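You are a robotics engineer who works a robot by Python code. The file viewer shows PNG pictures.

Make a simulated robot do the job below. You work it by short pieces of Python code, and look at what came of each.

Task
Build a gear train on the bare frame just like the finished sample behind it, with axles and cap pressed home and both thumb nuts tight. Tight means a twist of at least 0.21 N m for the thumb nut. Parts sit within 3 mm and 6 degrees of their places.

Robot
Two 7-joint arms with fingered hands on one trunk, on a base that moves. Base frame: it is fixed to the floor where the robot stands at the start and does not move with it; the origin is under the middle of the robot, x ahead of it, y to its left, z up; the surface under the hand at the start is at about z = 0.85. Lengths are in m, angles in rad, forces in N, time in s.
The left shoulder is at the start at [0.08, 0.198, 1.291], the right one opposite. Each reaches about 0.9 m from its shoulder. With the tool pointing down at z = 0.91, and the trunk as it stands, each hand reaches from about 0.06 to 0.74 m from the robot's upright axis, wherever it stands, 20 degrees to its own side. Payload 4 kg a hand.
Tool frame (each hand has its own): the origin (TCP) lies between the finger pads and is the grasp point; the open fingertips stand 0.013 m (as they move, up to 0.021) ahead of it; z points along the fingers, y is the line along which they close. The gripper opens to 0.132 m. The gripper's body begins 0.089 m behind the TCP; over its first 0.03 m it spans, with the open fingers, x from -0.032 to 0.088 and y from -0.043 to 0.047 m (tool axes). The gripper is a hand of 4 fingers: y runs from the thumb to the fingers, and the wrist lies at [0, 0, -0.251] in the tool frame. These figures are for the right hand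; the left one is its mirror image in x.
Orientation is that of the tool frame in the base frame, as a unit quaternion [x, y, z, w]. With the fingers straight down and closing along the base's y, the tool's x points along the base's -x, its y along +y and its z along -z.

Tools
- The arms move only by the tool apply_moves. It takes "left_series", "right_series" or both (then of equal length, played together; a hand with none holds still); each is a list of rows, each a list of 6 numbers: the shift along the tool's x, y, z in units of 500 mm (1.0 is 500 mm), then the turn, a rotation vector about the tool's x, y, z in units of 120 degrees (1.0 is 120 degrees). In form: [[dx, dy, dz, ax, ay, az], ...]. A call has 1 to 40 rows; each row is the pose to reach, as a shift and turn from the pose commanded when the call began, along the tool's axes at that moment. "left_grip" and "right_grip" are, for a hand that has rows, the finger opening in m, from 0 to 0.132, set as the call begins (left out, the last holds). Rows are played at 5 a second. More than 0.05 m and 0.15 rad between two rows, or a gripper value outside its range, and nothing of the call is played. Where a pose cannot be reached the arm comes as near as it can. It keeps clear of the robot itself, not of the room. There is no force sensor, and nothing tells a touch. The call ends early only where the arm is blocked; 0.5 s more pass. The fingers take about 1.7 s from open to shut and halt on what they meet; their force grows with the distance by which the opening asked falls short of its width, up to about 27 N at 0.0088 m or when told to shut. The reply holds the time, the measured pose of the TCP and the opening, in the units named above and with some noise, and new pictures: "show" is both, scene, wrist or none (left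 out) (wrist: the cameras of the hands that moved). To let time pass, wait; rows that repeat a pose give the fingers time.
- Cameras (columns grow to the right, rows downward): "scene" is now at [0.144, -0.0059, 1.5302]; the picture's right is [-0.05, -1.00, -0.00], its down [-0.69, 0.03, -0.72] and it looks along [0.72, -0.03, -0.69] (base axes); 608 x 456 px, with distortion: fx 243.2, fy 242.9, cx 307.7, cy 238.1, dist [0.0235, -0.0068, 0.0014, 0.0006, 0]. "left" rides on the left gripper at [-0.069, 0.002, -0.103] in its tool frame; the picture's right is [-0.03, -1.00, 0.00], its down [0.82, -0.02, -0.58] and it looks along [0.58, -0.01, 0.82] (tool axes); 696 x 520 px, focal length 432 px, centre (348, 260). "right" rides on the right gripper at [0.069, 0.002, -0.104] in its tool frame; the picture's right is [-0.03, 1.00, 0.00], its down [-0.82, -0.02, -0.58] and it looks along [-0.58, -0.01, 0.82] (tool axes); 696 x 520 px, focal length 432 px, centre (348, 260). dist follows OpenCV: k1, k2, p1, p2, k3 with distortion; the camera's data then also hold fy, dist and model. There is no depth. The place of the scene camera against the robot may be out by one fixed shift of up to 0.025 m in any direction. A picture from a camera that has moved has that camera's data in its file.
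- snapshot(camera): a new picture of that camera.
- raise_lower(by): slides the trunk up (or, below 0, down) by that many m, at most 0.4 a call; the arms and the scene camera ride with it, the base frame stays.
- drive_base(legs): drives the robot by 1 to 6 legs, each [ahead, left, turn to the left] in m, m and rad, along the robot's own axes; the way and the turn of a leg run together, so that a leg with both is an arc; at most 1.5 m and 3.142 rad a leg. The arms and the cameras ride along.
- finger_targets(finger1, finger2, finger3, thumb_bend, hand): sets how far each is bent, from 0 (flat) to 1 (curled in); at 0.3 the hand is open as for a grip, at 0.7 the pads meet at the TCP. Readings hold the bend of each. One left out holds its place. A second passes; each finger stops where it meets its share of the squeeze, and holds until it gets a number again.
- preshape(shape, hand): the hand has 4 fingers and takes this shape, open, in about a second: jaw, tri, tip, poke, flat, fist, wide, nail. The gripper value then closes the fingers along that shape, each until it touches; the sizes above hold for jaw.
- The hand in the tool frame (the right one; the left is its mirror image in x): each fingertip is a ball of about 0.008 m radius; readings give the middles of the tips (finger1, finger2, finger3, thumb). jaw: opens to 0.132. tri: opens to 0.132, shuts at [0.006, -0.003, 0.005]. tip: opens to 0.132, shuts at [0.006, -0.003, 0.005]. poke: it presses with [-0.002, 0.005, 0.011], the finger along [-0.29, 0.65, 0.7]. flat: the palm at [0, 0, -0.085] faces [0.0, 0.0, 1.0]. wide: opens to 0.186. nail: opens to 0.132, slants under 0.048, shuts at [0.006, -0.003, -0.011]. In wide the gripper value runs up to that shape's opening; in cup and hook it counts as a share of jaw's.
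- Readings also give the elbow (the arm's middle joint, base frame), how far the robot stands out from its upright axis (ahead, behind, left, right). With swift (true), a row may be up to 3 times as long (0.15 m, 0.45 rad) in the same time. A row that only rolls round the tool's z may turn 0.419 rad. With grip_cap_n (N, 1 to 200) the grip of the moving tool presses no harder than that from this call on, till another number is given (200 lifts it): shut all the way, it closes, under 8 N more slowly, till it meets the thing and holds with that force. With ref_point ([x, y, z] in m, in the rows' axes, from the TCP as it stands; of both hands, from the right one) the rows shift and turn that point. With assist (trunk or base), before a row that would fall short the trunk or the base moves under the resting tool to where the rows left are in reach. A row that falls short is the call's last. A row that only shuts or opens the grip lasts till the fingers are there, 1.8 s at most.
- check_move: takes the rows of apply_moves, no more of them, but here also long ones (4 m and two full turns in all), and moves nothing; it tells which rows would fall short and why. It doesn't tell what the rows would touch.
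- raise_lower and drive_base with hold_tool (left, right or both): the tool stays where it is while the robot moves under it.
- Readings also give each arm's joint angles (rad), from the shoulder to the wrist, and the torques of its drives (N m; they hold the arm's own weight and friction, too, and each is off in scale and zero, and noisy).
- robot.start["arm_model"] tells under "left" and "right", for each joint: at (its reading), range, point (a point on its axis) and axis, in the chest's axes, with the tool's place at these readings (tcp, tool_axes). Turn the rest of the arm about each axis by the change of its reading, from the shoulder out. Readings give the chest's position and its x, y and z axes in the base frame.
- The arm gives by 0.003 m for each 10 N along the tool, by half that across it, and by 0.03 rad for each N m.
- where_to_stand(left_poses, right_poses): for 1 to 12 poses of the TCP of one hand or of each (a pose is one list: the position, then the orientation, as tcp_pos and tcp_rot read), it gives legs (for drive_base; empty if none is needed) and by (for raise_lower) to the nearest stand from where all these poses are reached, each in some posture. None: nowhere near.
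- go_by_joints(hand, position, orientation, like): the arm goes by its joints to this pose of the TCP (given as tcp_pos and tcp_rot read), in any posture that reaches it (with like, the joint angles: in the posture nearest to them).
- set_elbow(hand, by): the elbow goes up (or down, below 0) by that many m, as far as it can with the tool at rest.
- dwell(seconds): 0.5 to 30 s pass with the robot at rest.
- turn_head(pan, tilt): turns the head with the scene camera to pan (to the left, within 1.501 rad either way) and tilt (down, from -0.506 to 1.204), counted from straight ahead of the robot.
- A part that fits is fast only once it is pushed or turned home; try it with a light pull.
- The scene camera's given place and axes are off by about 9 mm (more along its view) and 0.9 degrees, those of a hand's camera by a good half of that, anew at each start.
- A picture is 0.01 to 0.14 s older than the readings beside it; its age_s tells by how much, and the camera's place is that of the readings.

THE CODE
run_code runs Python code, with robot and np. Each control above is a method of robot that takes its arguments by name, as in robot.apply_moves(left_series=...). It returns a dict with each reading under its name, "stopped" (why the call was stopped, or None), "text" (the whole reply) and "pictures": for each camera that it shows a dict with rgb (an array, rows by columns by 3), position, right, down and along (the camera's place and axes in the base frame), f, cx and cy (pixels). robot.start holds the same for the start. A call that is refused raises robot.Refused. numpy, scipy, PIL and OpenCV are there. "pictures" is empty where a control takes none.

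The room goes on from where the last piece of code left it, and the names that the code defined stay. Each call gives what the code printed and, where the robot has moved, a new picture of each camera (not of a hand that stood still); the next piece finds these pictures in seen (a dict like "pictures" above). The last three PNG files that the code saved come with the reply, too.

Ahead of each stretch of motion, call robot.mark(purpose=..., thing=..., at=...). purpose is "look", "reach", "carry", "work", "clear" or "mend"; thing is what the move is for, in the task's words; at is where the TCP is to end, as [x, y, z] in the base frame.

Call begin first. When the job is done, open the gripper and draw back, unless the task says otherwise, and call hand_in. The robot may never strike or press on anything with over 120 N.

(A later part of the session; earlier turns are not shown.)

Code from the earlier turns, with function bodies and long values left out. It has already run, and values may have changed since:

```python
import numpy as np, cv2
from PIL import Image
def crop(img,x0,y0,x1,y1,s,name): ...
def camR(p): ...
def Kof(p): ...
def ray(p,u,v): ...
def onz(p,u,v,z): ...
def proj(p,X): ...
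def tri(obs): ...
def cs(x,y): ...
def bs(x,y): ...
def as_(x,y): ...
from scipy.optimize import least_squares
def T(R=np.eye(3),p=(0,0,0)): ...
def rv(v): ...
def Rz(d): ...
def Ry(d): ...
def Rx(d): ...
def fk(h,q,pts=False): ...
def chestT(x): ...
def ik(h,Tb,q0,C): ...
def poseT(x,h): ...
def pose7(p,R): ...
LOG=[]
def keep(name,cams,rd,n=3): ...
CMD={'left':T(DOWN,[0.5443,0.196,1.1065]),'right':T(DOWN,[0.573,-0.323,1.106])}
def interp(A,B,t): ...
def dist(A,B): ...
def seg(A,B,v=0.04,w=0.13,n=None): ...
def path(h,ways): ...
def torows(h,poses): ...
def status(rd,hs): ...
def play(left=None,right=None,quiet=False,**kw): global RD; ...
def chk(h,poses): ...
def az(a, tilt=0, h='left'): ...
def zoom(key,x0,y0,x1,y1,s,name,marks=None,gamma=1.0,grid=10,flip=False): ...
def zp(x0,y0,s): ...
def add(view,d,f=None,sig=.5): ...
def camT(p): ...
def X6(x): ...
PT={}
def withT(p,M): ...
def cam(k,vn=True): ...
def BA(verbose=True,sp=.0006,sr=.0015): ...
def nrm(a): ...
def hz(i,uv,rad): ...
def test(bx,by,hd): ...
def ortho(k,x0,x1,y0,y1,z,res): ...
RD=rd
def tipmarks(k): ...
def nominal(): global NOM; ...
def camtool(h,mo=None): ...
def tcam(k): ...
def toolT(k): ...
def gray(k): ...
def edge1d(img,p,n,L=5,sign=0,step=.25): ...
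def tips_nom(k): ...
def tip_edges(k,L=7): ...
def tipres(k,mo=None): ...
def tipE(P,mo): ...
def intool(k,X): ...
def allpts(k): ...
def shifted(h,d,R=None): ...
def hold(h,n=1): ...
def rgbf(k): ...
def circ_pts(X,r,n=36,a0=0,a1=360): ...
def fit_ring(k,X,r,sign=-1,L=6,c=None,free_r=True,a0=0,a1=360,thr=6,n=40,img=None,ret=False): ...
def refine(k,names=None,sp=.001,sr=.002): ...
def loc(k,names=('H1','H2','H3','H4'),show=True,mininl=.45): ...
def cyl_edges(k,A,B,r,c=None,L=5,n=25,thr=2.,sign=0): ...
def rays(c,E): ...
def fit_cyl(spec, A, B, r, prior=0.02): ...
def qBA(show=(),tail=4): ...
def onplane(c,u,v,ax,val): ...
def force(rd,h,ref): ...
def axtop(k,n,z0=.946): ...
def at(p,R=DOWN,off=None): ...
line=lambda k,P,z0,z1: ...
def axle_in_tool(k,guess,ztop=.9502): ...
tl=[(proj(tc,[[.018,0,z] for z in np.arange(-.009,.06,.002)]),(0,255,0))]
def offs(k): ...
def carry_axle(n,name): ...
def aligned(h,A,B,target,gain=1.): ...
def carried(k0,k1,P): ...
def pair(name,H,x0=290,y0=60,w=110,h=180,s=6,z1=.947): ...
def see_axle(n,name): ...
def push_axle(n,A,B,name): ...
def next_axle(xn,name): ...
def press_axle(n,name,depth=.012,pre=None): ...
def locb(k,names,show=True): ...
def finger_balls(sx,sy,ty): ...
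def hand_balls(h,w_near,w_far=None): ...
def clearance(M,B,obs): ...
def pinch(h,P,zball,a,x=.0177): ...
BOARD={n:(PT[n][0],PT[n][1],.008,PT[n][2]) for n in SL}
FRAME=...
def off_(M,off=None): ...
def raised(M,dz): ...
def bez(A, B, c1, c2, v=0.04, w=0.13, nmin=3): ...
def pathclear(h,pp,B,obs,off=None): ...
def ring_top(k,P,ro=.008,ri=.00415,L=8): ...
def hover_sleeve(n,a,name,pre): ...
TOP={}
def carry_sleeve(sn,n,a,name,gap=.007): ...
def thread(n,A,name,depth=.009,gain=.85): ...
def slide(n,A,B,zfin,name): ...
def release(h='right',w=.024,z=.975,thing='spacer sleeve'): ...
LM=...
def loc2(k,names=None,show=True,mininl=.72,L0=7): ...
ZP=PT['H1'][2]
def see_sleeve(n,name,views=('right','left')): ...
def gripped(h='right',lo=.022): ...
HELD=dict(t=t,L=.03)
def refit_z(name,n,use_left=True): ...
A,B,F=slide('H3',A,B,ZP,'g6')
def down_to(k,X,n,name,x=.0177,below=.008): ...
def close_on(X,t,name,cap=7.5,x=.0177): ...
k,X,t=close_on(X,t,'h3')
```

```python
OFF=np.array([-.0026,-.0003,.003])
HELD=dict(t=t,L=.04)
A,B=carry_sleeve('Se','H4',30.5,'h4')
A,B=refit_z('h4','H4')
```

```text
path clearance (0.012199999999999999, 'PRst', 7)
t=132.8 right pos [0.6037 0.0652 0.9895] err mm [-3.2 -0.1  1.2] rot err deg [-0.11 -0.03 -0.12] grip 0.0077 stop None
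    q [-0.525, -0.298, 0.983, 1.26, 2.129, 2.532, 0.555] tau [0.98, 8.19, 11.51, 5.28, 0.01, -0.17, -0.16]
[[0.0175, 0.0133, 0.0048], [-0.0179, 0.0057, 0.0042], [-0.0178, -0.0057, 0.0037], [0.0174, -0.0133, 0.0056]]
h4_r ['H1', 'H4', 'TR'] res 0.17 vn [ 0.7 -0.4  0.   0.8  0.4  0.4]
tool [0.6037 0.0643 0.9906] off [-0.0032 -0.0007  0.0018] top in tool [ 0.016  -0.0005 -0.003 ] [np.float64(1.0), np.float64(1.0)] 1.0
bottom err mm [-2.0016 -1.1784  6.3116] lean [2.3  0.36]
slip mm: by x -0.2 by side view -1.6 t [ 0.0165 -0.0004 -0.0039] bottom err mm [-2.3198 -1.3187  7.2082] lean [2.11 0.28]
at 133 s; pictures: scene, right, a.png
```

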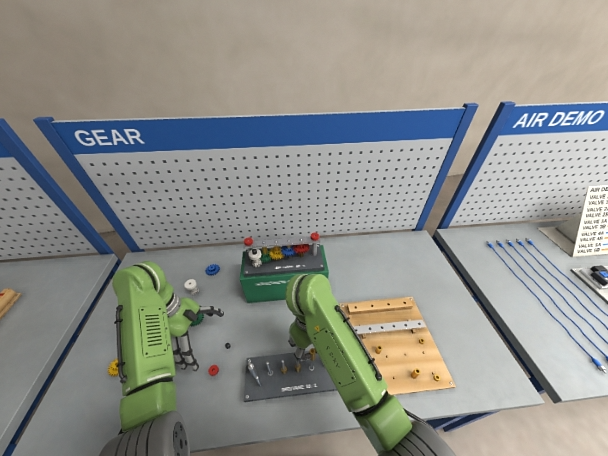

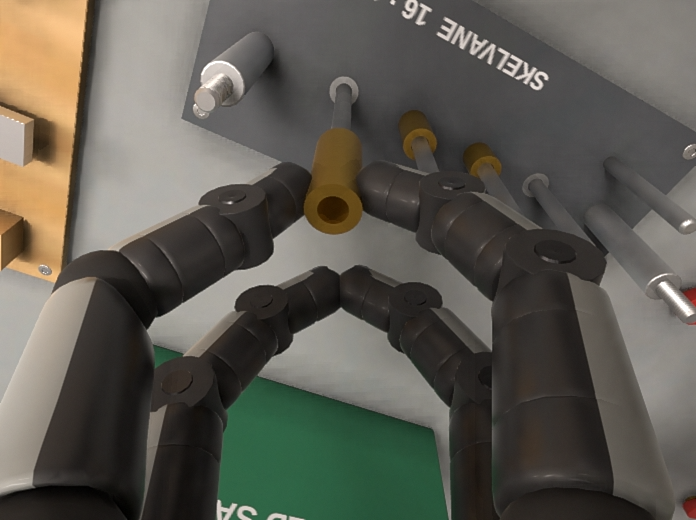

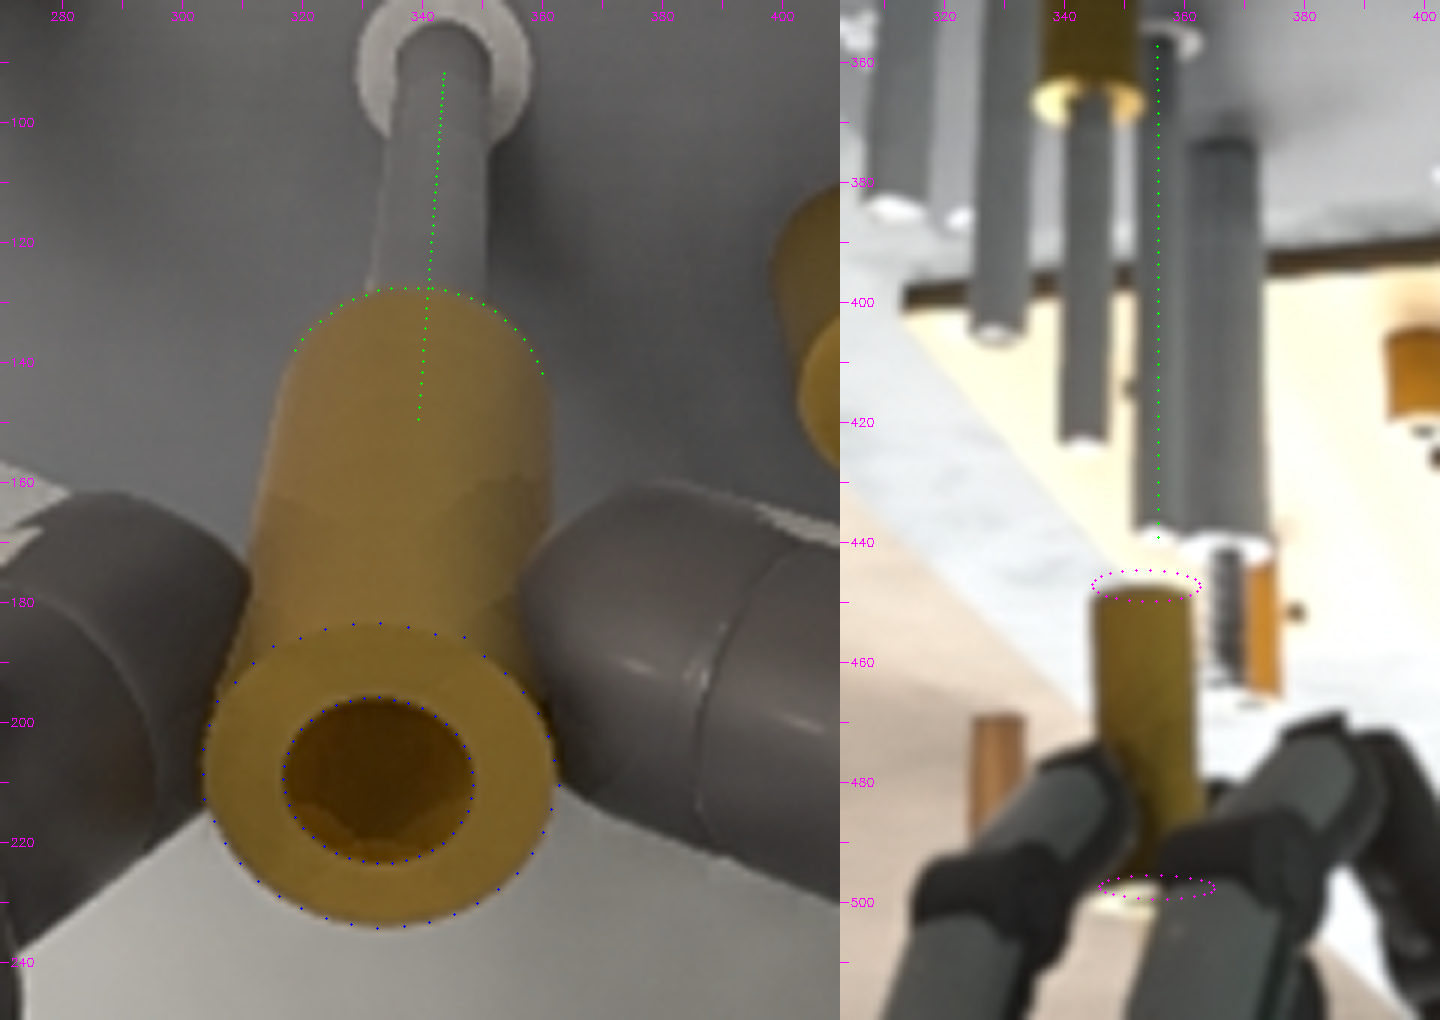

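```python
A,B,F=thread('H4',A,'h5')
assert nrm(F)<5 and nrm((A-TOP['H4'])[:2])<.0013
A,B,F=slide('H4',A,B,ZP,'h6')
```

```text
t=134.0 right pos [0.607  0.0653 0.9759] err mm [-1.9 -1.2  3.8] rot err deg [ 0.14 -0.08 -0.12] grip 0.0076 stop None
    q [-0.522, -0.269, 0.909, 1.274, 2.183, 2.466, 0.606] tau [0.57, 8.53, 11.56, 5.38, 0.01, -0.19, -0.19]
F [-0.7105 -1.2995  0.6369] [[0.0175, 0.0133, 0.0048], [-0.0179, 0.0057, 0.0042], [-0.0178, -0.0057, 0.0037], [0.0174, -0.0133, 0.0056]]
h5_r ['H1', 'H4', 'T1', 'TR'] res 0.17 vn [-0.3 -0.1  0.2  0.5 -0.2 -0.3]
tool [0.6063 0.0655 0.9751] off [-0.0023 -0.001   0.0033] top in tool [ 0.0165 -0.0002 -0.0039] [np.float64(1.0), np.float64(0.95)] 1.0
bottom err mm [ 0.3964 -0.0173 -8.283 ] lean [1.84 0.4 ]
t=135.6 right pos [0.6066 0.0649 0.9031] err mm [-1.1 -1.3  2.6] rot err deg [ 0.    0.   -0.12] grip 0.0077 stop None
    q [-0.524, -0.192, 0.667, 1.278, 2.377, 2.18, 0.799] tau [0.8, 8.1, 10.82, 5.52, 0.11, -0.16, -0.11]
F [0.4116 0.6121 0.3564] [[0.0175, 0.0133, 0.0048], [-0.0179, 0.0057, 0.0042], [-0.0178, -0.0057, 0.0037], [0.0174, -0.0133, 0.0056]]
h6_r ['TR'] res 0.02 vn [ 0.   0.3  0.  -0.1  0.  -0.1]
tool [0.6051 0.0653 0.9036] off [-0.002  -0.0011  0.0029] top in tool [ 0.0167  0.0003 -0.0039] [np.float64(0.82)] 1.0
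bottom err mm [ -0.0302  -0.2435 -79.8255] lean [0.18 0.99]
bottom above seat mm 1.2629799447392287
at 136 s; pictures: scene, right, a.png
```

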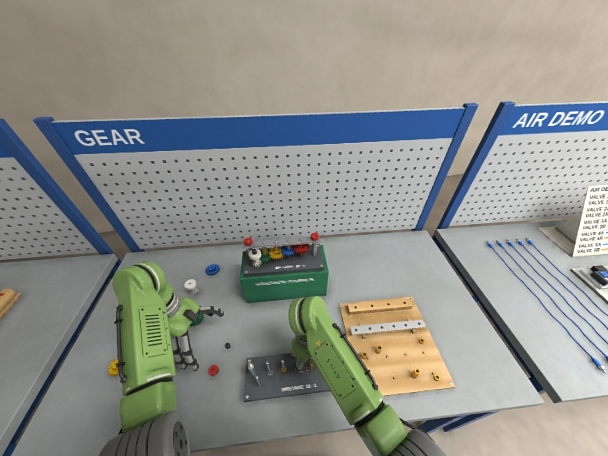

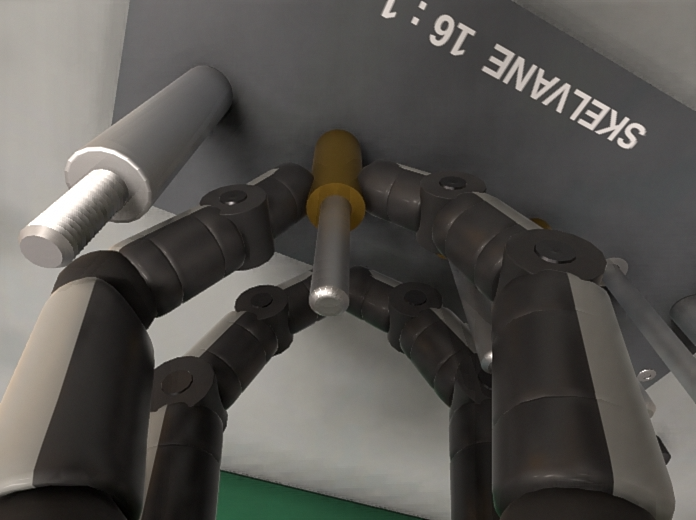

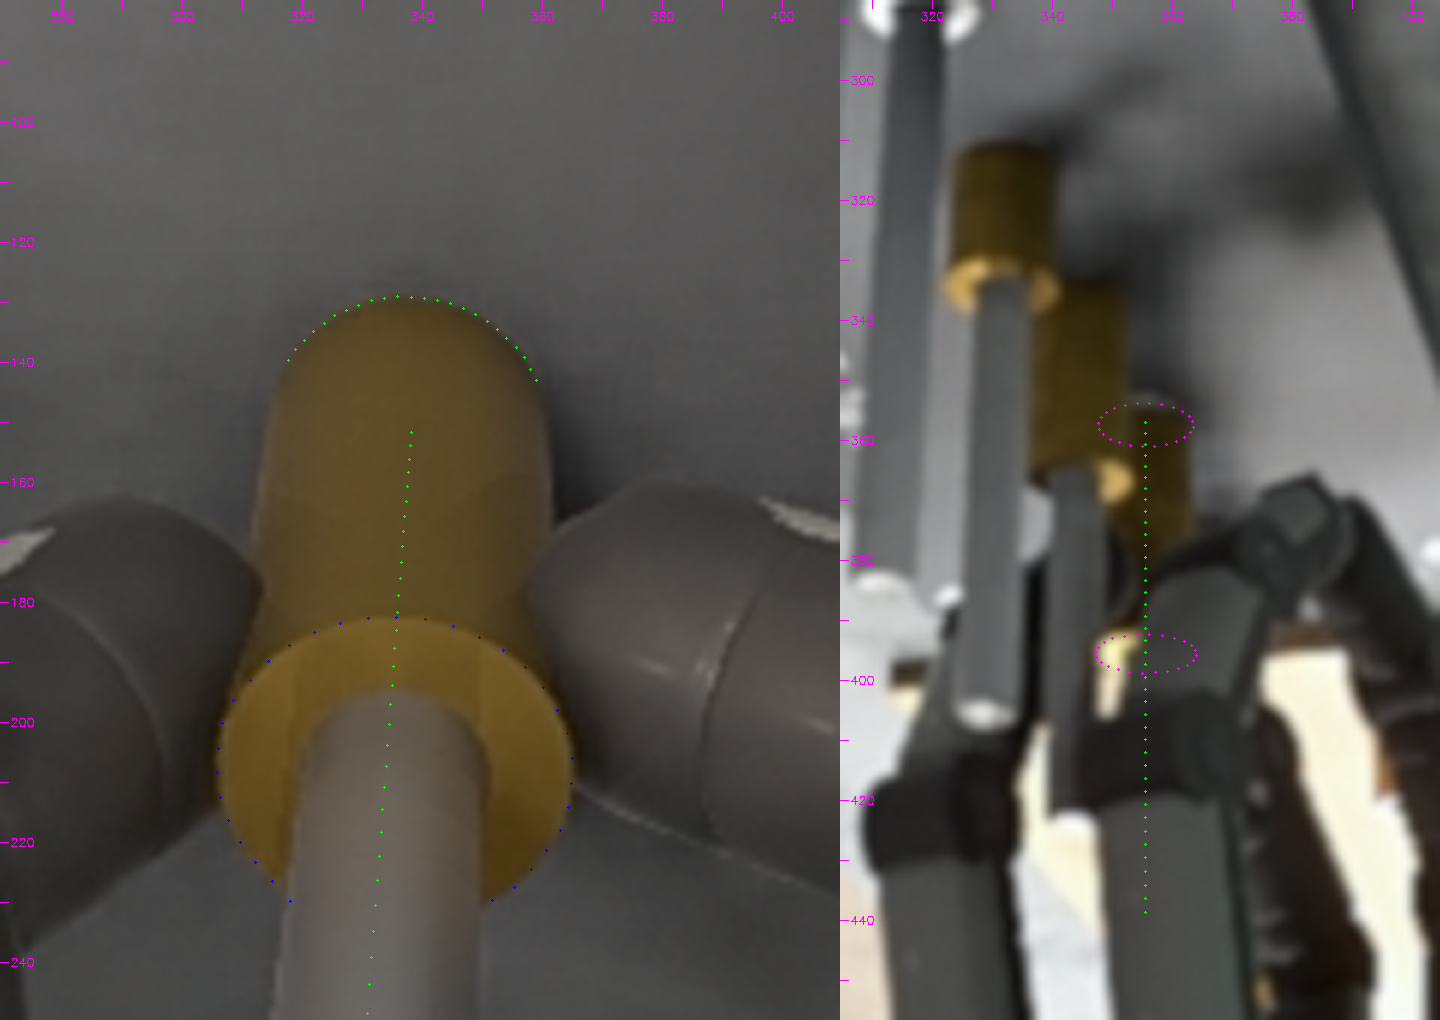

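```python
release();FRAME['s4']=(*PT['H4'][:2],.008,.907);LM.pop('H4')
def down_to(k,X,n,name,x=.0177,below=.008,zmin=.8656):
    zb=max(PT[n][2]-below,zmin);M=toolT(k);M[2,3]=M[2,3]*.6+RD['right_tcp_pos'][2]*.4;want=np.array([X[0],X[1],zb]);now=(M@[x,0,.005,1])[:3];d=want-now;print('move',d);assert nrm(d[:2])<.007
    ref=RD;play(right=path('right',[(shifted('right',[d[0],d[1],d[2]*.45]),dict(n=1)),(shifted('right',d),dict(n=3))]));print('F',force(RD,'right',ref))
    keep(name,['right'],RD);k=name+'_r';X2,mk,inl=ring_top(k,X);t=intool(k,X2);print(n,'at',X2,inl,'in tool',t,'tool',toolT(k)[:3,3])
    zoom(k,200,60,480,280,3,'b.png',marks=mk+tl,gamma=.9);return k,X2,t
ob={k:v for k,v in BOARD.items() if k!='Sa'}
for a in(-20,-10,0,10,20): print(a,clearance(pinch('right',PT['Sa'],.8656,a),hand_balls('right',.03),ob),clearance(pinch('right',PT['Sa'],.8656,a),hand_balls('right',.013,0),ob))
k,X,t=hover_sleeve('Sa',5,'i1',None)
k,X,t=down_to(k,X,'Sa','i2')
```

```text
-20 (0.0052, 'Sd') (0.0016, 'peg0')
-10 (0.0026, 'Sd') (0.0037, 'peg0')
0 (0.0040999999999999995, 'Sd') (0.0057, 'peg0')
10 (0.0054, 'Sd') (0.0076, 'peg0')
20 (-0.0037, 'Sd') (0.0075, 'Sd')
path clearance (0.0086, 'PRst', 0)
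t=141.2 right pos [ 0.5701 -0.3067  0.8963] err mm [-0.5 -0.3  1.8] rot err deg [-0.11 -0.    0.16] grip 0.0298 stop None
    q [0.546, -0.38, 0.801, 1.302, 2.407, 2.129, 0.199] tau [0.29, 5.67, 9.87, 5.11, 0.06, -0.2, -0.14]
Sa at [ 0.5507 -0.3085  0.868 ] [np.float64(1.0), np.float64(0.98)] in tool [0.0182 0.0005 0.0291] off [-0.0012 -0.0006  0.0022]
move [-0.0006  0.0004 -0.0262]
t=142.3 right pos [ 0.5681 -0.3072  0.8733] err mm [-1.9 -1.2  5. ] rot err deg [-0.11 -0.12  0.16] grip 0.0302 stop None
    q [0.546, -0.349, 0.73, 1.278, 2.461, 2.035, 0.253] tau [0.59, 5.56, 8.26, 3.56, 0.02, -0.25, -0.16]
F [-2.9455  2.0075  7.1741]
Sa at [ 0.5505 -0.3082  0.868 ] [np.float64(1.0), np.float64(1.0)] in tool [ 0.0177 -0.0002  0.0049] tool [ 0.5681 -0.3063  0.8729]
at 142 s; pictures: scene, right, a.png, b.png
```

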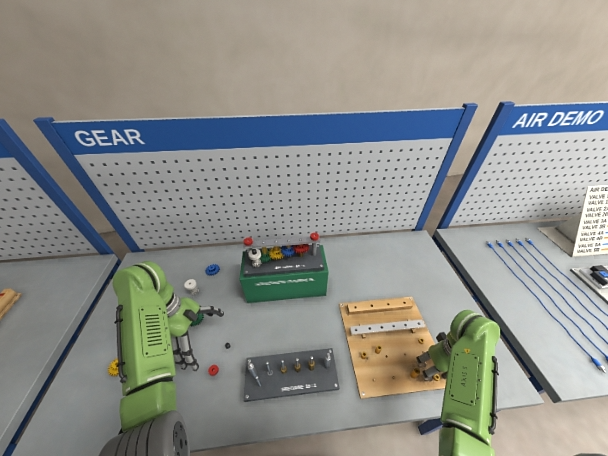

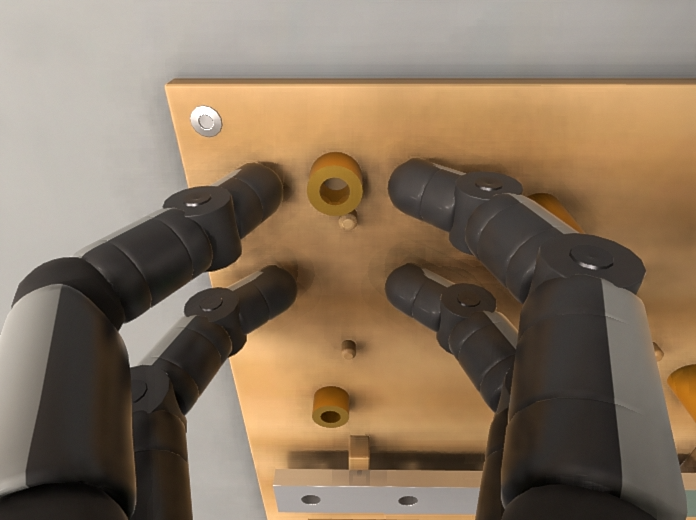

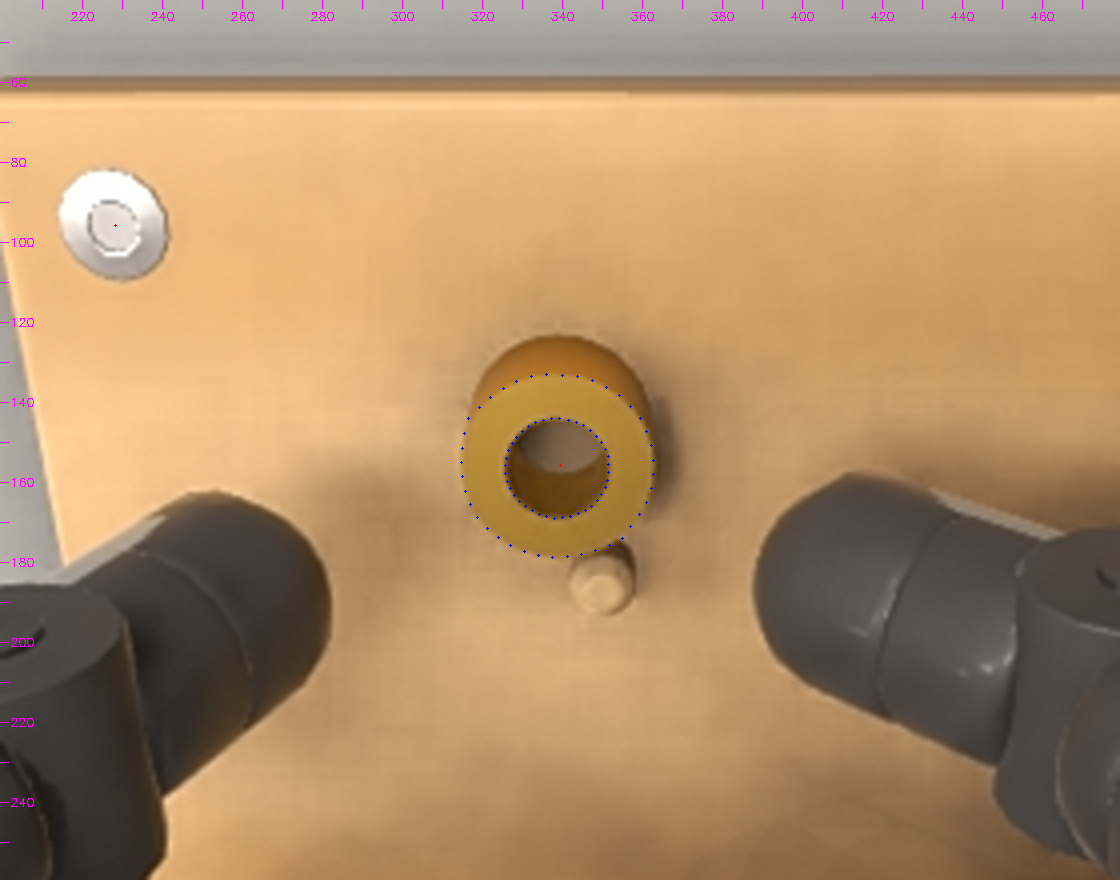

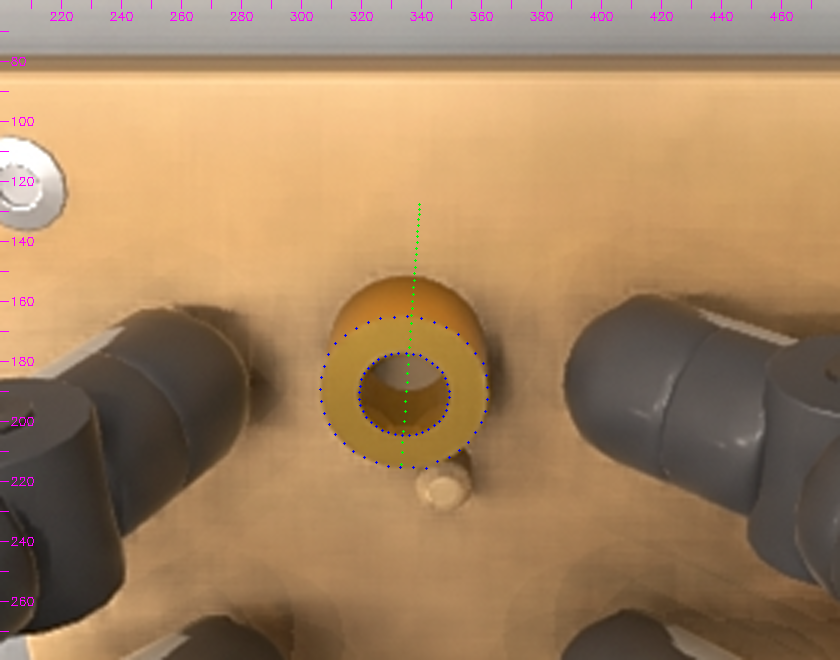

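```python
print(RD['right_fingertips'])
rd=play(right=[shifted('right',[0,0,.0008])]*5,right_grip=0.0,grip_cap_n=7.5);print(rd['right_fingertips'],force(rd,'right',LOG[-3]))
keep('i3',['right'],RD);k='i3_r';X,mk,inl=ring_top(k,X);t=intool(k,X);print('held',X,inl,'in tool',t,toolT(k)[:3,3])
zoom(k,240,110,440,310,5,'c.png',marks=mk+tl,gamma=.8)
```

```text
[[0.0181, 0.0232, 0.0051], [-0.0179, 0.024, 0.0051], [-0.0173, -0.0225, 0.0056], [0.018, -0.0228, 0.0055]]
t=144.1 right pos [ 0.5688 -0.3078  0.8714] err mm [-1.2 -1.8  2.3] rot err deg [-0.22 -0.12  0.16] grip 0.0067 stop None
    q [0.546, -0.351, 0.731, 1.281, 2.459, 2.033, 0.253] tau [0.24, 5.27, 9.21, 3.84, -0.1, -0.02, -0.21]
[[0.0178, 0.0152, 0.0053], [-0.0172, 0.005, 0.0036], [-0.0169, -0.0055, 0.0035], [0.0178, -0.0116, 0.0053]] [-1.0091  0.4602  3.3624]
held [ 0.5502 -0.3075  0.868 ] [np.float64(1.0), np.float64(0.85)] in tool [0.0174 0.0017 0.004 ] [ 0.5677 -0.3076  0.8719]
at 144 s; pictures: scene, right, c.png
```

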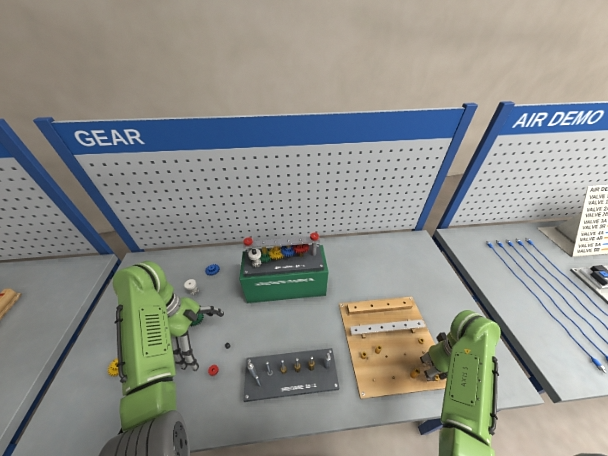

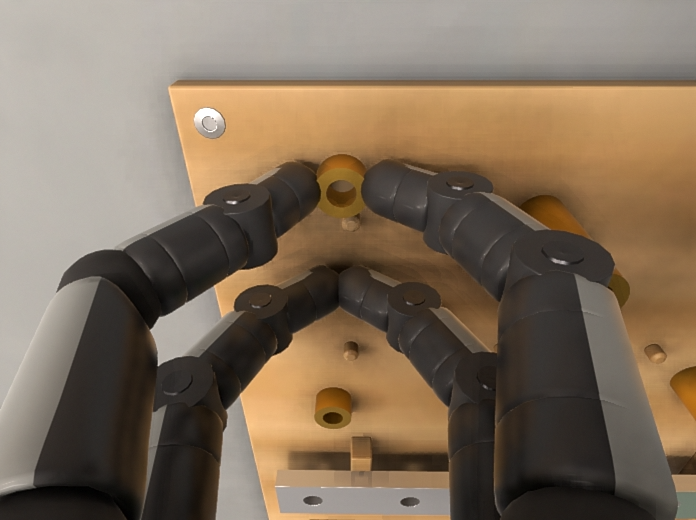

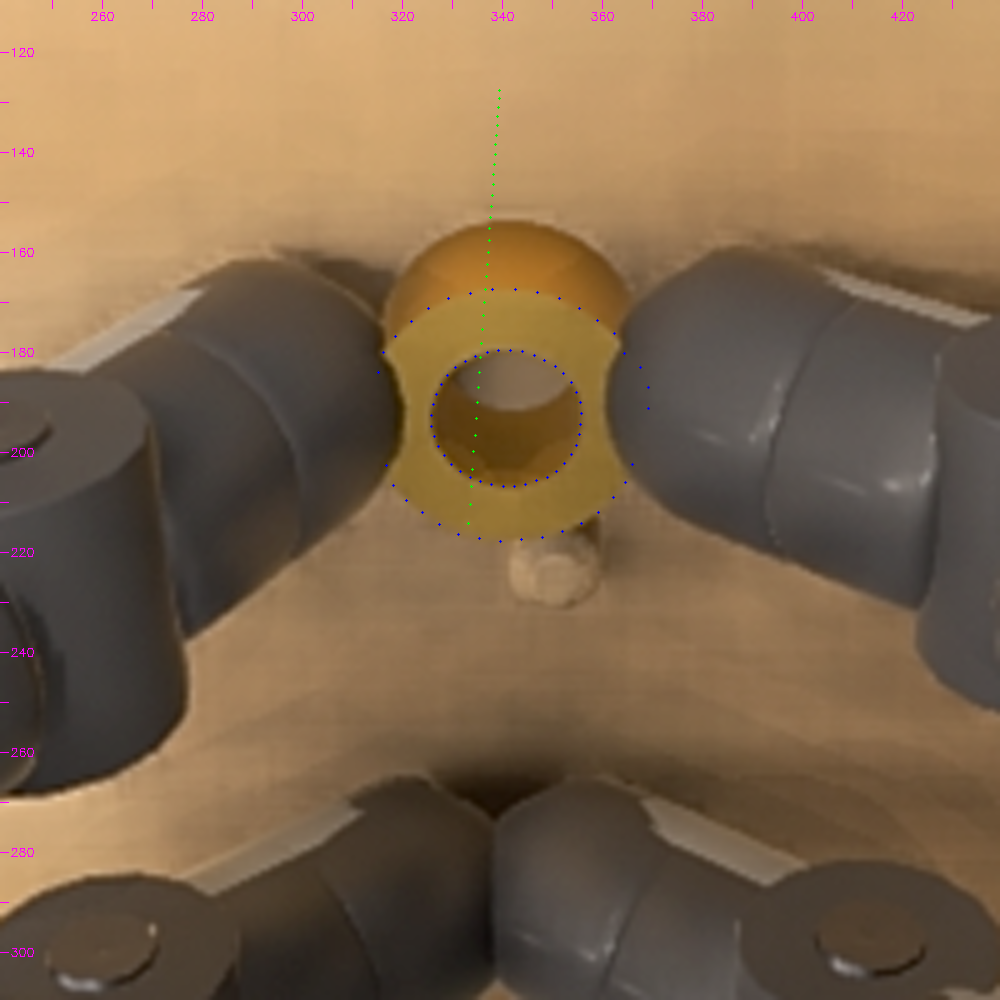

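```python
HELD=dict(t=t,L=.01);BOARD.pop('Sa',None)
robot.mark(purpose='carry',thing='spacer sleeve',at=[PT['H1'][0]+.016,PT['H1'][1]-.007,.881])
play(right=path('right',[(shifted('right',[0,0,.018]),dict(n=3))]));print(RD['right_fingertips'])
keep('i3b',['right'],RD);k='i3b_r';X2,mk,inl=ring_top(k,(toolT(k)@np.r_[t,1])[:3]);t2=intool(k,X2);print(t2,inl)
assert gripped() and nrm(t2-t)<.001
def carry_sleeve(sn,n,a,name,gap=.007,lift=True):
    L=HELD['L'];t=HELD['t'];BOARD.pop(sn,None);R=az(a,h='right');bot=np.array([t[0],t[1],t[2]+L])
    G=off_(T(R,TOP[n]+[0,0,gap]-R@bot))
    if lift: robot.mark(purpose='carry',thing='spacer sleeve',at=list(G[:3,3]+[0,0,-.03]))
    U=shifted('right',[0,0,.016 if lift else 0]);d=G[:3,3]-U[:3,3]
    pp=(path('right',[(U,dict(n=2))]) if lift else [])+bez(U,G,[0,0,d[2]+.05],[-d[0]*.15,-d[1]*.15,.04])
    Bs=np.vstack([hand_balls('right',.015,0),[[t[0],t[1],z,.008] for z in np.arange(t[2],t[2]+L-.003,.004)]])
    c=pathclear('right',pp[2:-1],Bs,{**FRAME,**BOARD});print('path clearance',c);assert c[0]>.003
    r=robot.check_move(right_series=torows('right',pp))['text'];assert 'every row' in r,r
    rd=play(right=pp);print(rd['right_fingertips'])
    return see_sleeve(n,name)
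A,B=carry_sleeve('Sa','H1',-23.5,'i4',lift=False)
A,B=refit_z('i4','H1')
```

```text
t=145.2 right pos [ 0.5684 -0.3062  0.8895] err mm [-1.6 -0.2  2.4] rot err deg [-0.22 -0.12  0.16] grip 0.0067 stop None
    q [0.546, -0.377, 0.777, 1.304, 2.424, 2.101, 0.216] tau [0.75, 6.49, 10.33, 4.76, -0.16, -0.08, -0.24]
[[0.0178, 0.0152, 0.0053], [-0.0172, 0.005, 0.0036], [-0.0169, -0.0055, 0.0035], [0.0178, -0.0116, 0.0053]]
[0.0176 0.0016 0.004 ] [np.float64(0.85), np.float64(0.78)]
path clearance (0.015, 'H1', 11)
t=148.6 right pos [0.5983 0.1709 0.9658] err mm [-2.3 -0.3  0.5] rot err deg [-0.36 -0.04  0.18] grip 0.0066 stop None
    q [-0.74, 0.101, 0.501, 1.318, 2.162, 2.489, 1.744] tau [1.22, 11.42, 11.57, 5.2, 0.02, 0.02, -0.28]
[[0.0175, 0.014, 0.0058], [-0.0172, 0.005, 0.0036], [-0.0169, -0.0055, 0.0035], [0.0178, -0.0116, 0.0053]]
i4_r ['H1', 'TP', 'TL'] res 0.18 vn [-1.5  0.   0.4  0.1 -0.7 -0.3]
tool [0.5988 0.1704 0.9673] off [-0.002  -0.0005  0.0014] top in tool [0.0175 0.0012 0.004 ] [np.float64(0.68), np.float64(0.85)] 1.0
bottom err mm [ 0.5929 -0.891   5.9412] lean [-0.74 -0.18]
slip mm: by x 0.3 by side view 2.4 t [0.0174 0.0012 0.0042] bottom err mm [ 0.6996 -0.9502  5.6794] lean [-0.69 -0.21]
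at 149 s; pictures: scene, right, a.png
```

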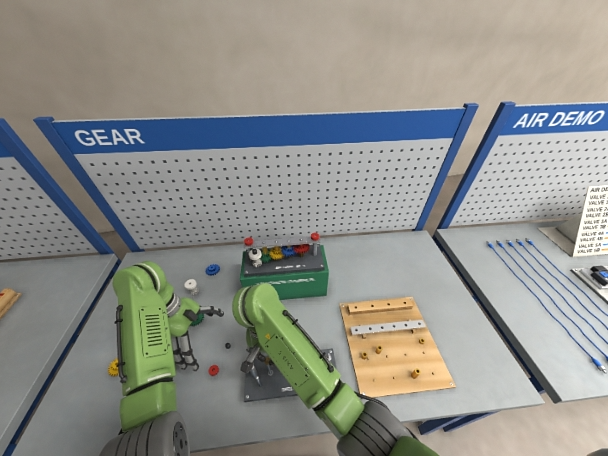

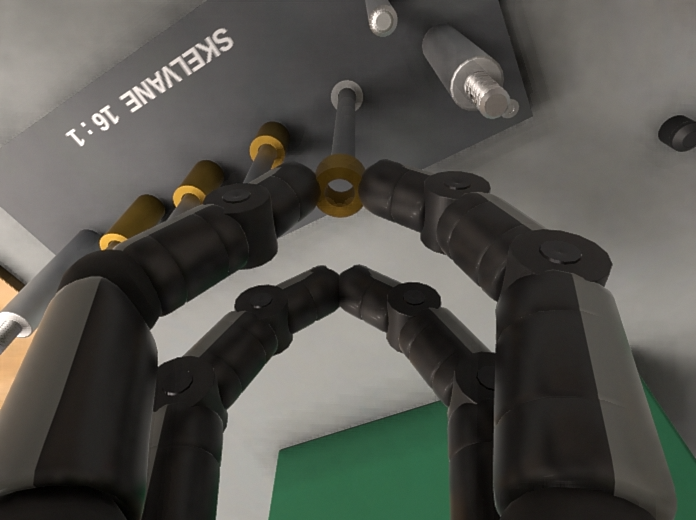

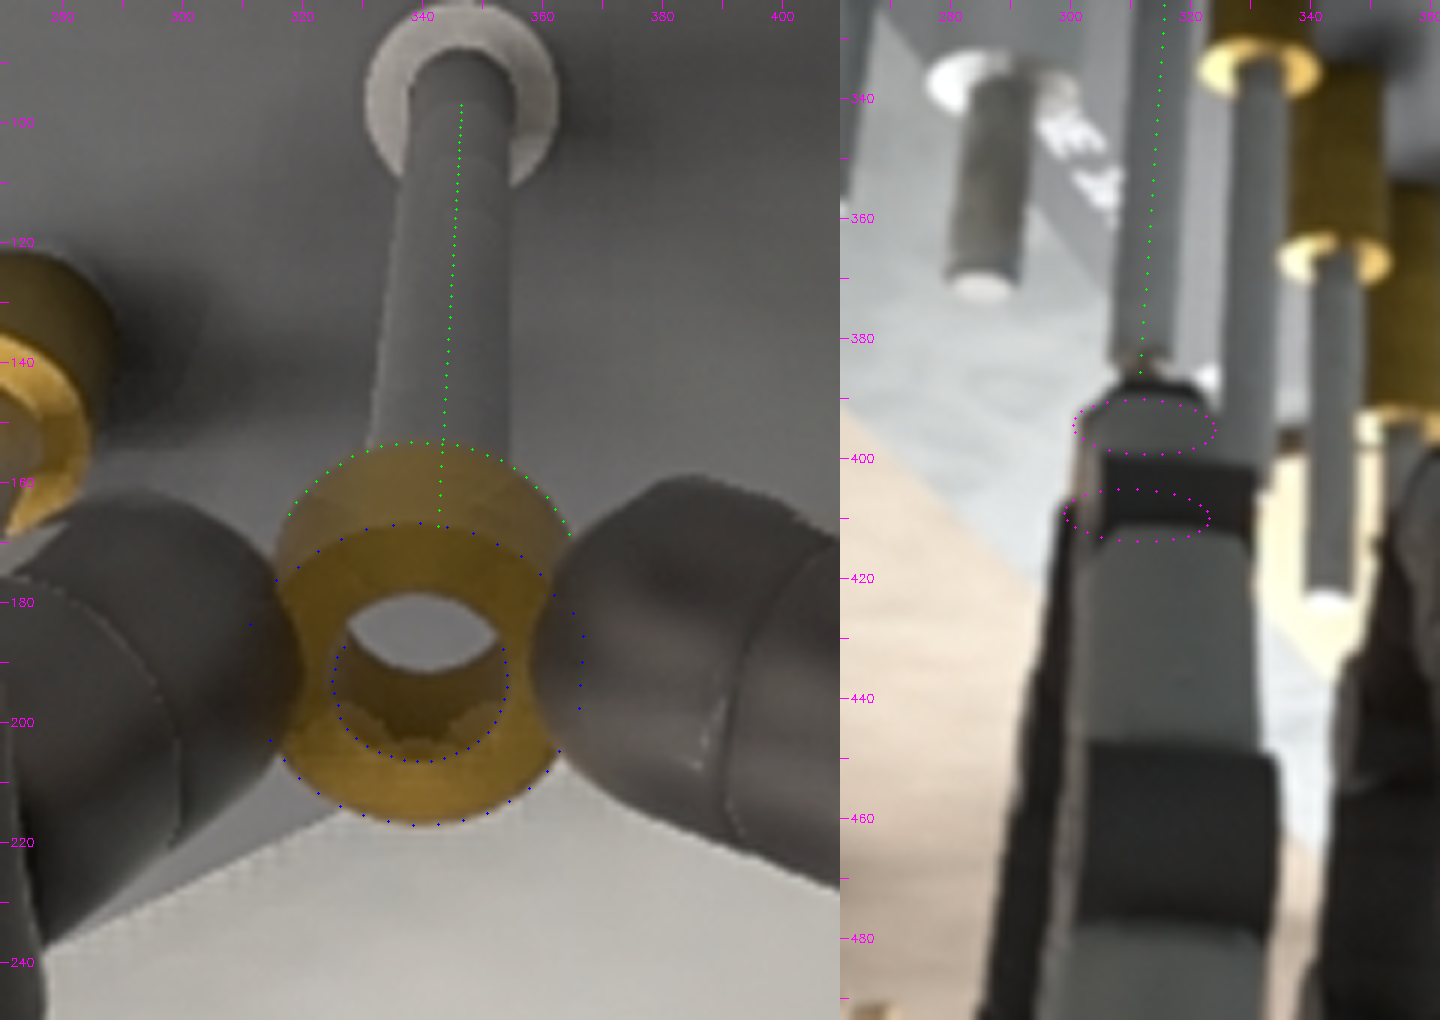

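```python
A,B,F=thread('H1',A,'i5',depth=.007)
assert nrm(F)<5 and nrm((A-TOP['H1'])[:2])<.0013
A,B,F=slide('H1',A,B,ZP+.002,'i6')
```

```text
t=149.9 right pos [0.5982 0.1723 0.9539] err mm [-1.8  0.3  1.3] rot err deg [-0.07  0.25  0.18] grip 0.0066 stop None
    q [-0.744, 0.119, 0.454, 1.318, 2.213, 2.428, 1.792] tau [-0.3, 11.46, 11.21, 4.59, 0.4, -0.05, -0.2]
F [-1.0599 -5.0395  4.2915] [[0.0175, 0.014, 0.0058], [-0.0172, 0.005, 0.0036], [-0.0169, -0.0055, 0.0035], [0.0178, -0.0116, 0.0053]]
i5_r ['H1', 'TP', 'TL'] res 0.12 vn [ 0.2 -0.4  0.1  0.3  0.3 -0. ]
tool [0.5974 0.1726 0.9546] off [-0.0023  0.0005  0.0017] top in tool [0.0167 0.0007 0.0042] [np.float64(0.85), np.float64(0.68)] 1.0
bottom err mm [ 0.3706  0.2059 -6.9212] lean [-4.19  1.72]
Traceback (most recent call last):
  File "code69", line 3, in <module>
    assert nrm(F)<5 and nrm((A-TOP['H1'])[:2])<.0013
           ^^^^^^^^^^^^^^^^^^^^^^^^^^^^^^^^^^^^^^^^^
AssertionError
at 150 s; pictures: scene, right, a.png
```

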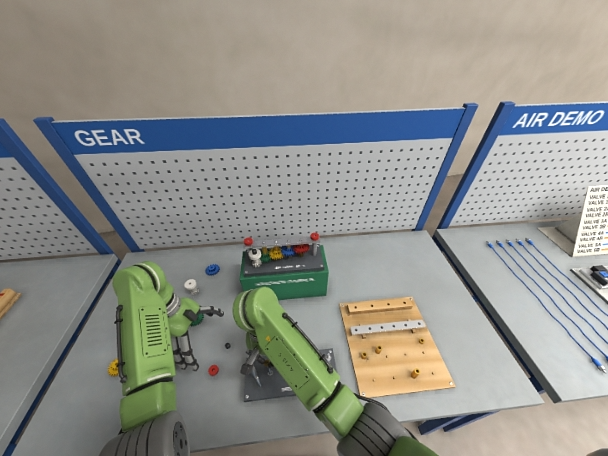

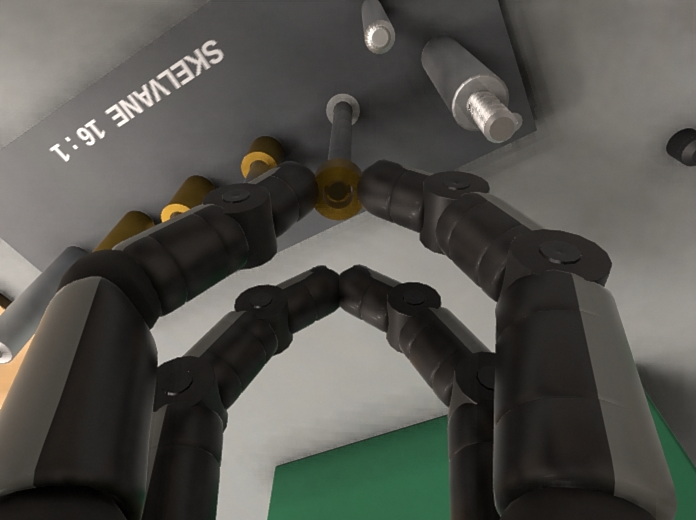

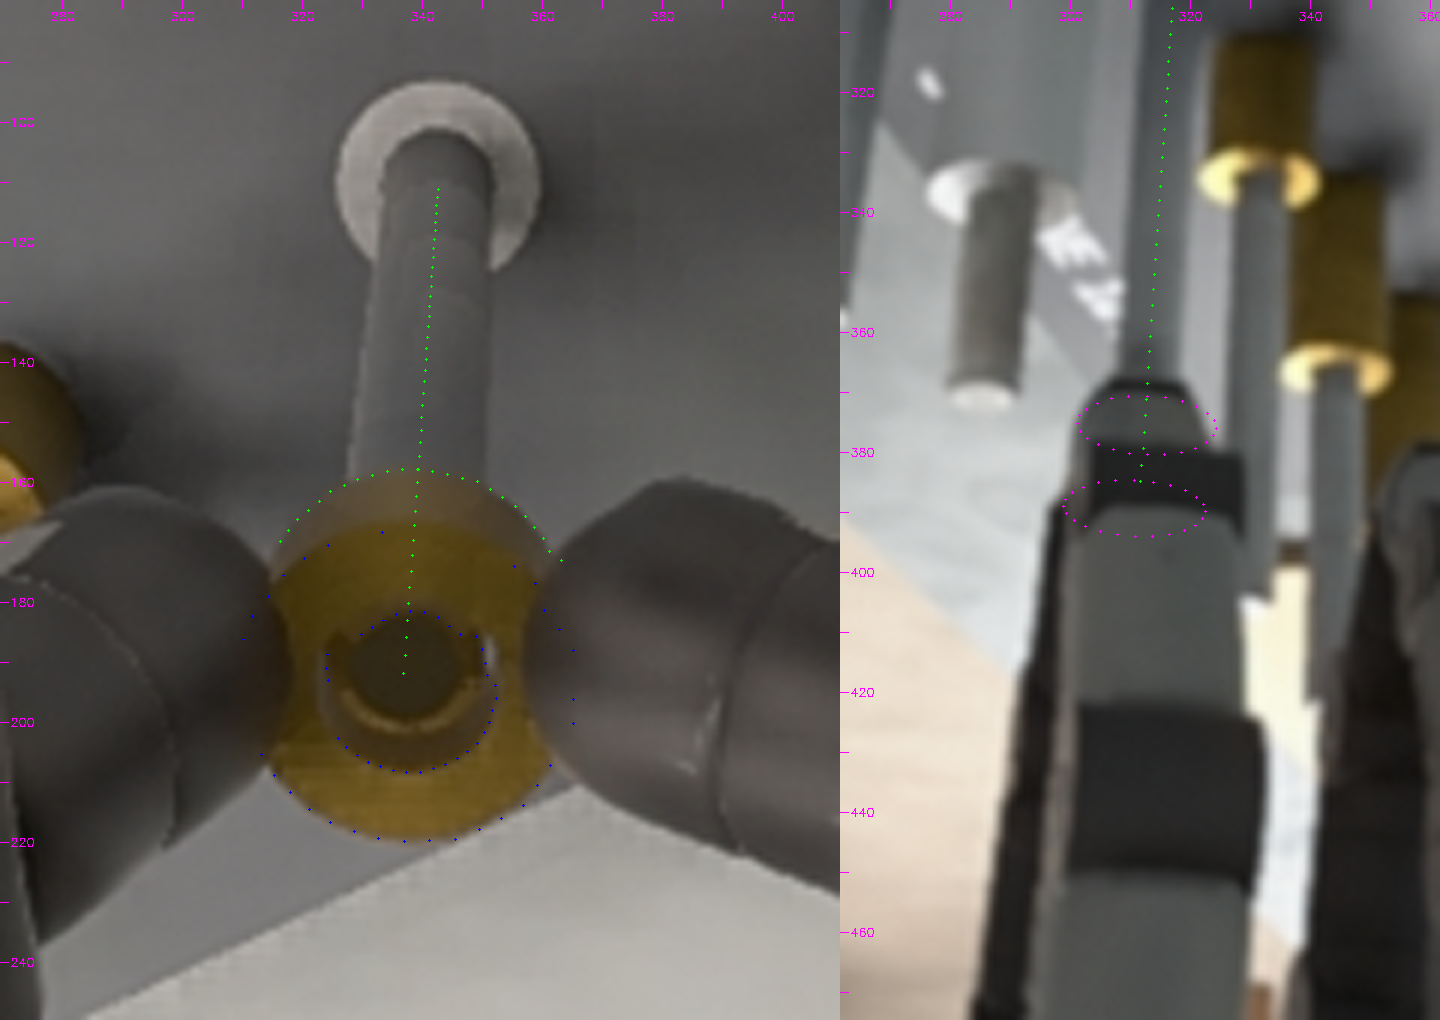

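```python
ref=LOG[-2];dz=ZP+.0035-A[2]
G1=shifted('right',[-.0002,-.0012,-.006]);G2=shifted('right',[-.0002,-.0012,dz])
rd=play(right=path('right',[(G1,dict(n=2)),(raised(G2,.004),dict(v=.013)),(G2,dict(n=1))]));print('F',force(rd,'right',ref),rd['right_fingertips'])
A,B=see_sleeve('H1','i6');print((A[2]-ZP)*1000)
```

```text
t=151.9 right pos [0.5985 0.171  0.8839] err mm [-1.3  0.2  2. ] rot err deg [-0.09  0.14  0.18] grip 0.0063 stop None
    q [-0.742, 0.168, 0.269, 1.267, 2.421, 2.108, 1.998] tau [0.35, 8.28, 8.98, 4.32, 0.13, 0.35, -0.24]
F [3.2354 1.0861 2.7128] [[0.0185, 0.0155, 0.005], [-0.0172, 0.005, 0.0036], [-0.0169, -0.0055, 0.0035], [0.0179, -0.0106, 0.005]]
i6_r ['TP'] res 0.01 vn [-0.1 -0.   0.   0.  -0.  -0. ]
tool [0.5969 0.1704 0.8837] off [-0.0023 -0.0001  0.0019] top in tool [0.0172 0.0012 0.0042] [np.float64(0.65)] 0.9583333333333334
bottom err mm [ -0.6456   0.1273 -77.7868] lean [-2.98 -6.63]
3.301672477114881
at 152 s; pictures: scene, right, a.png
```

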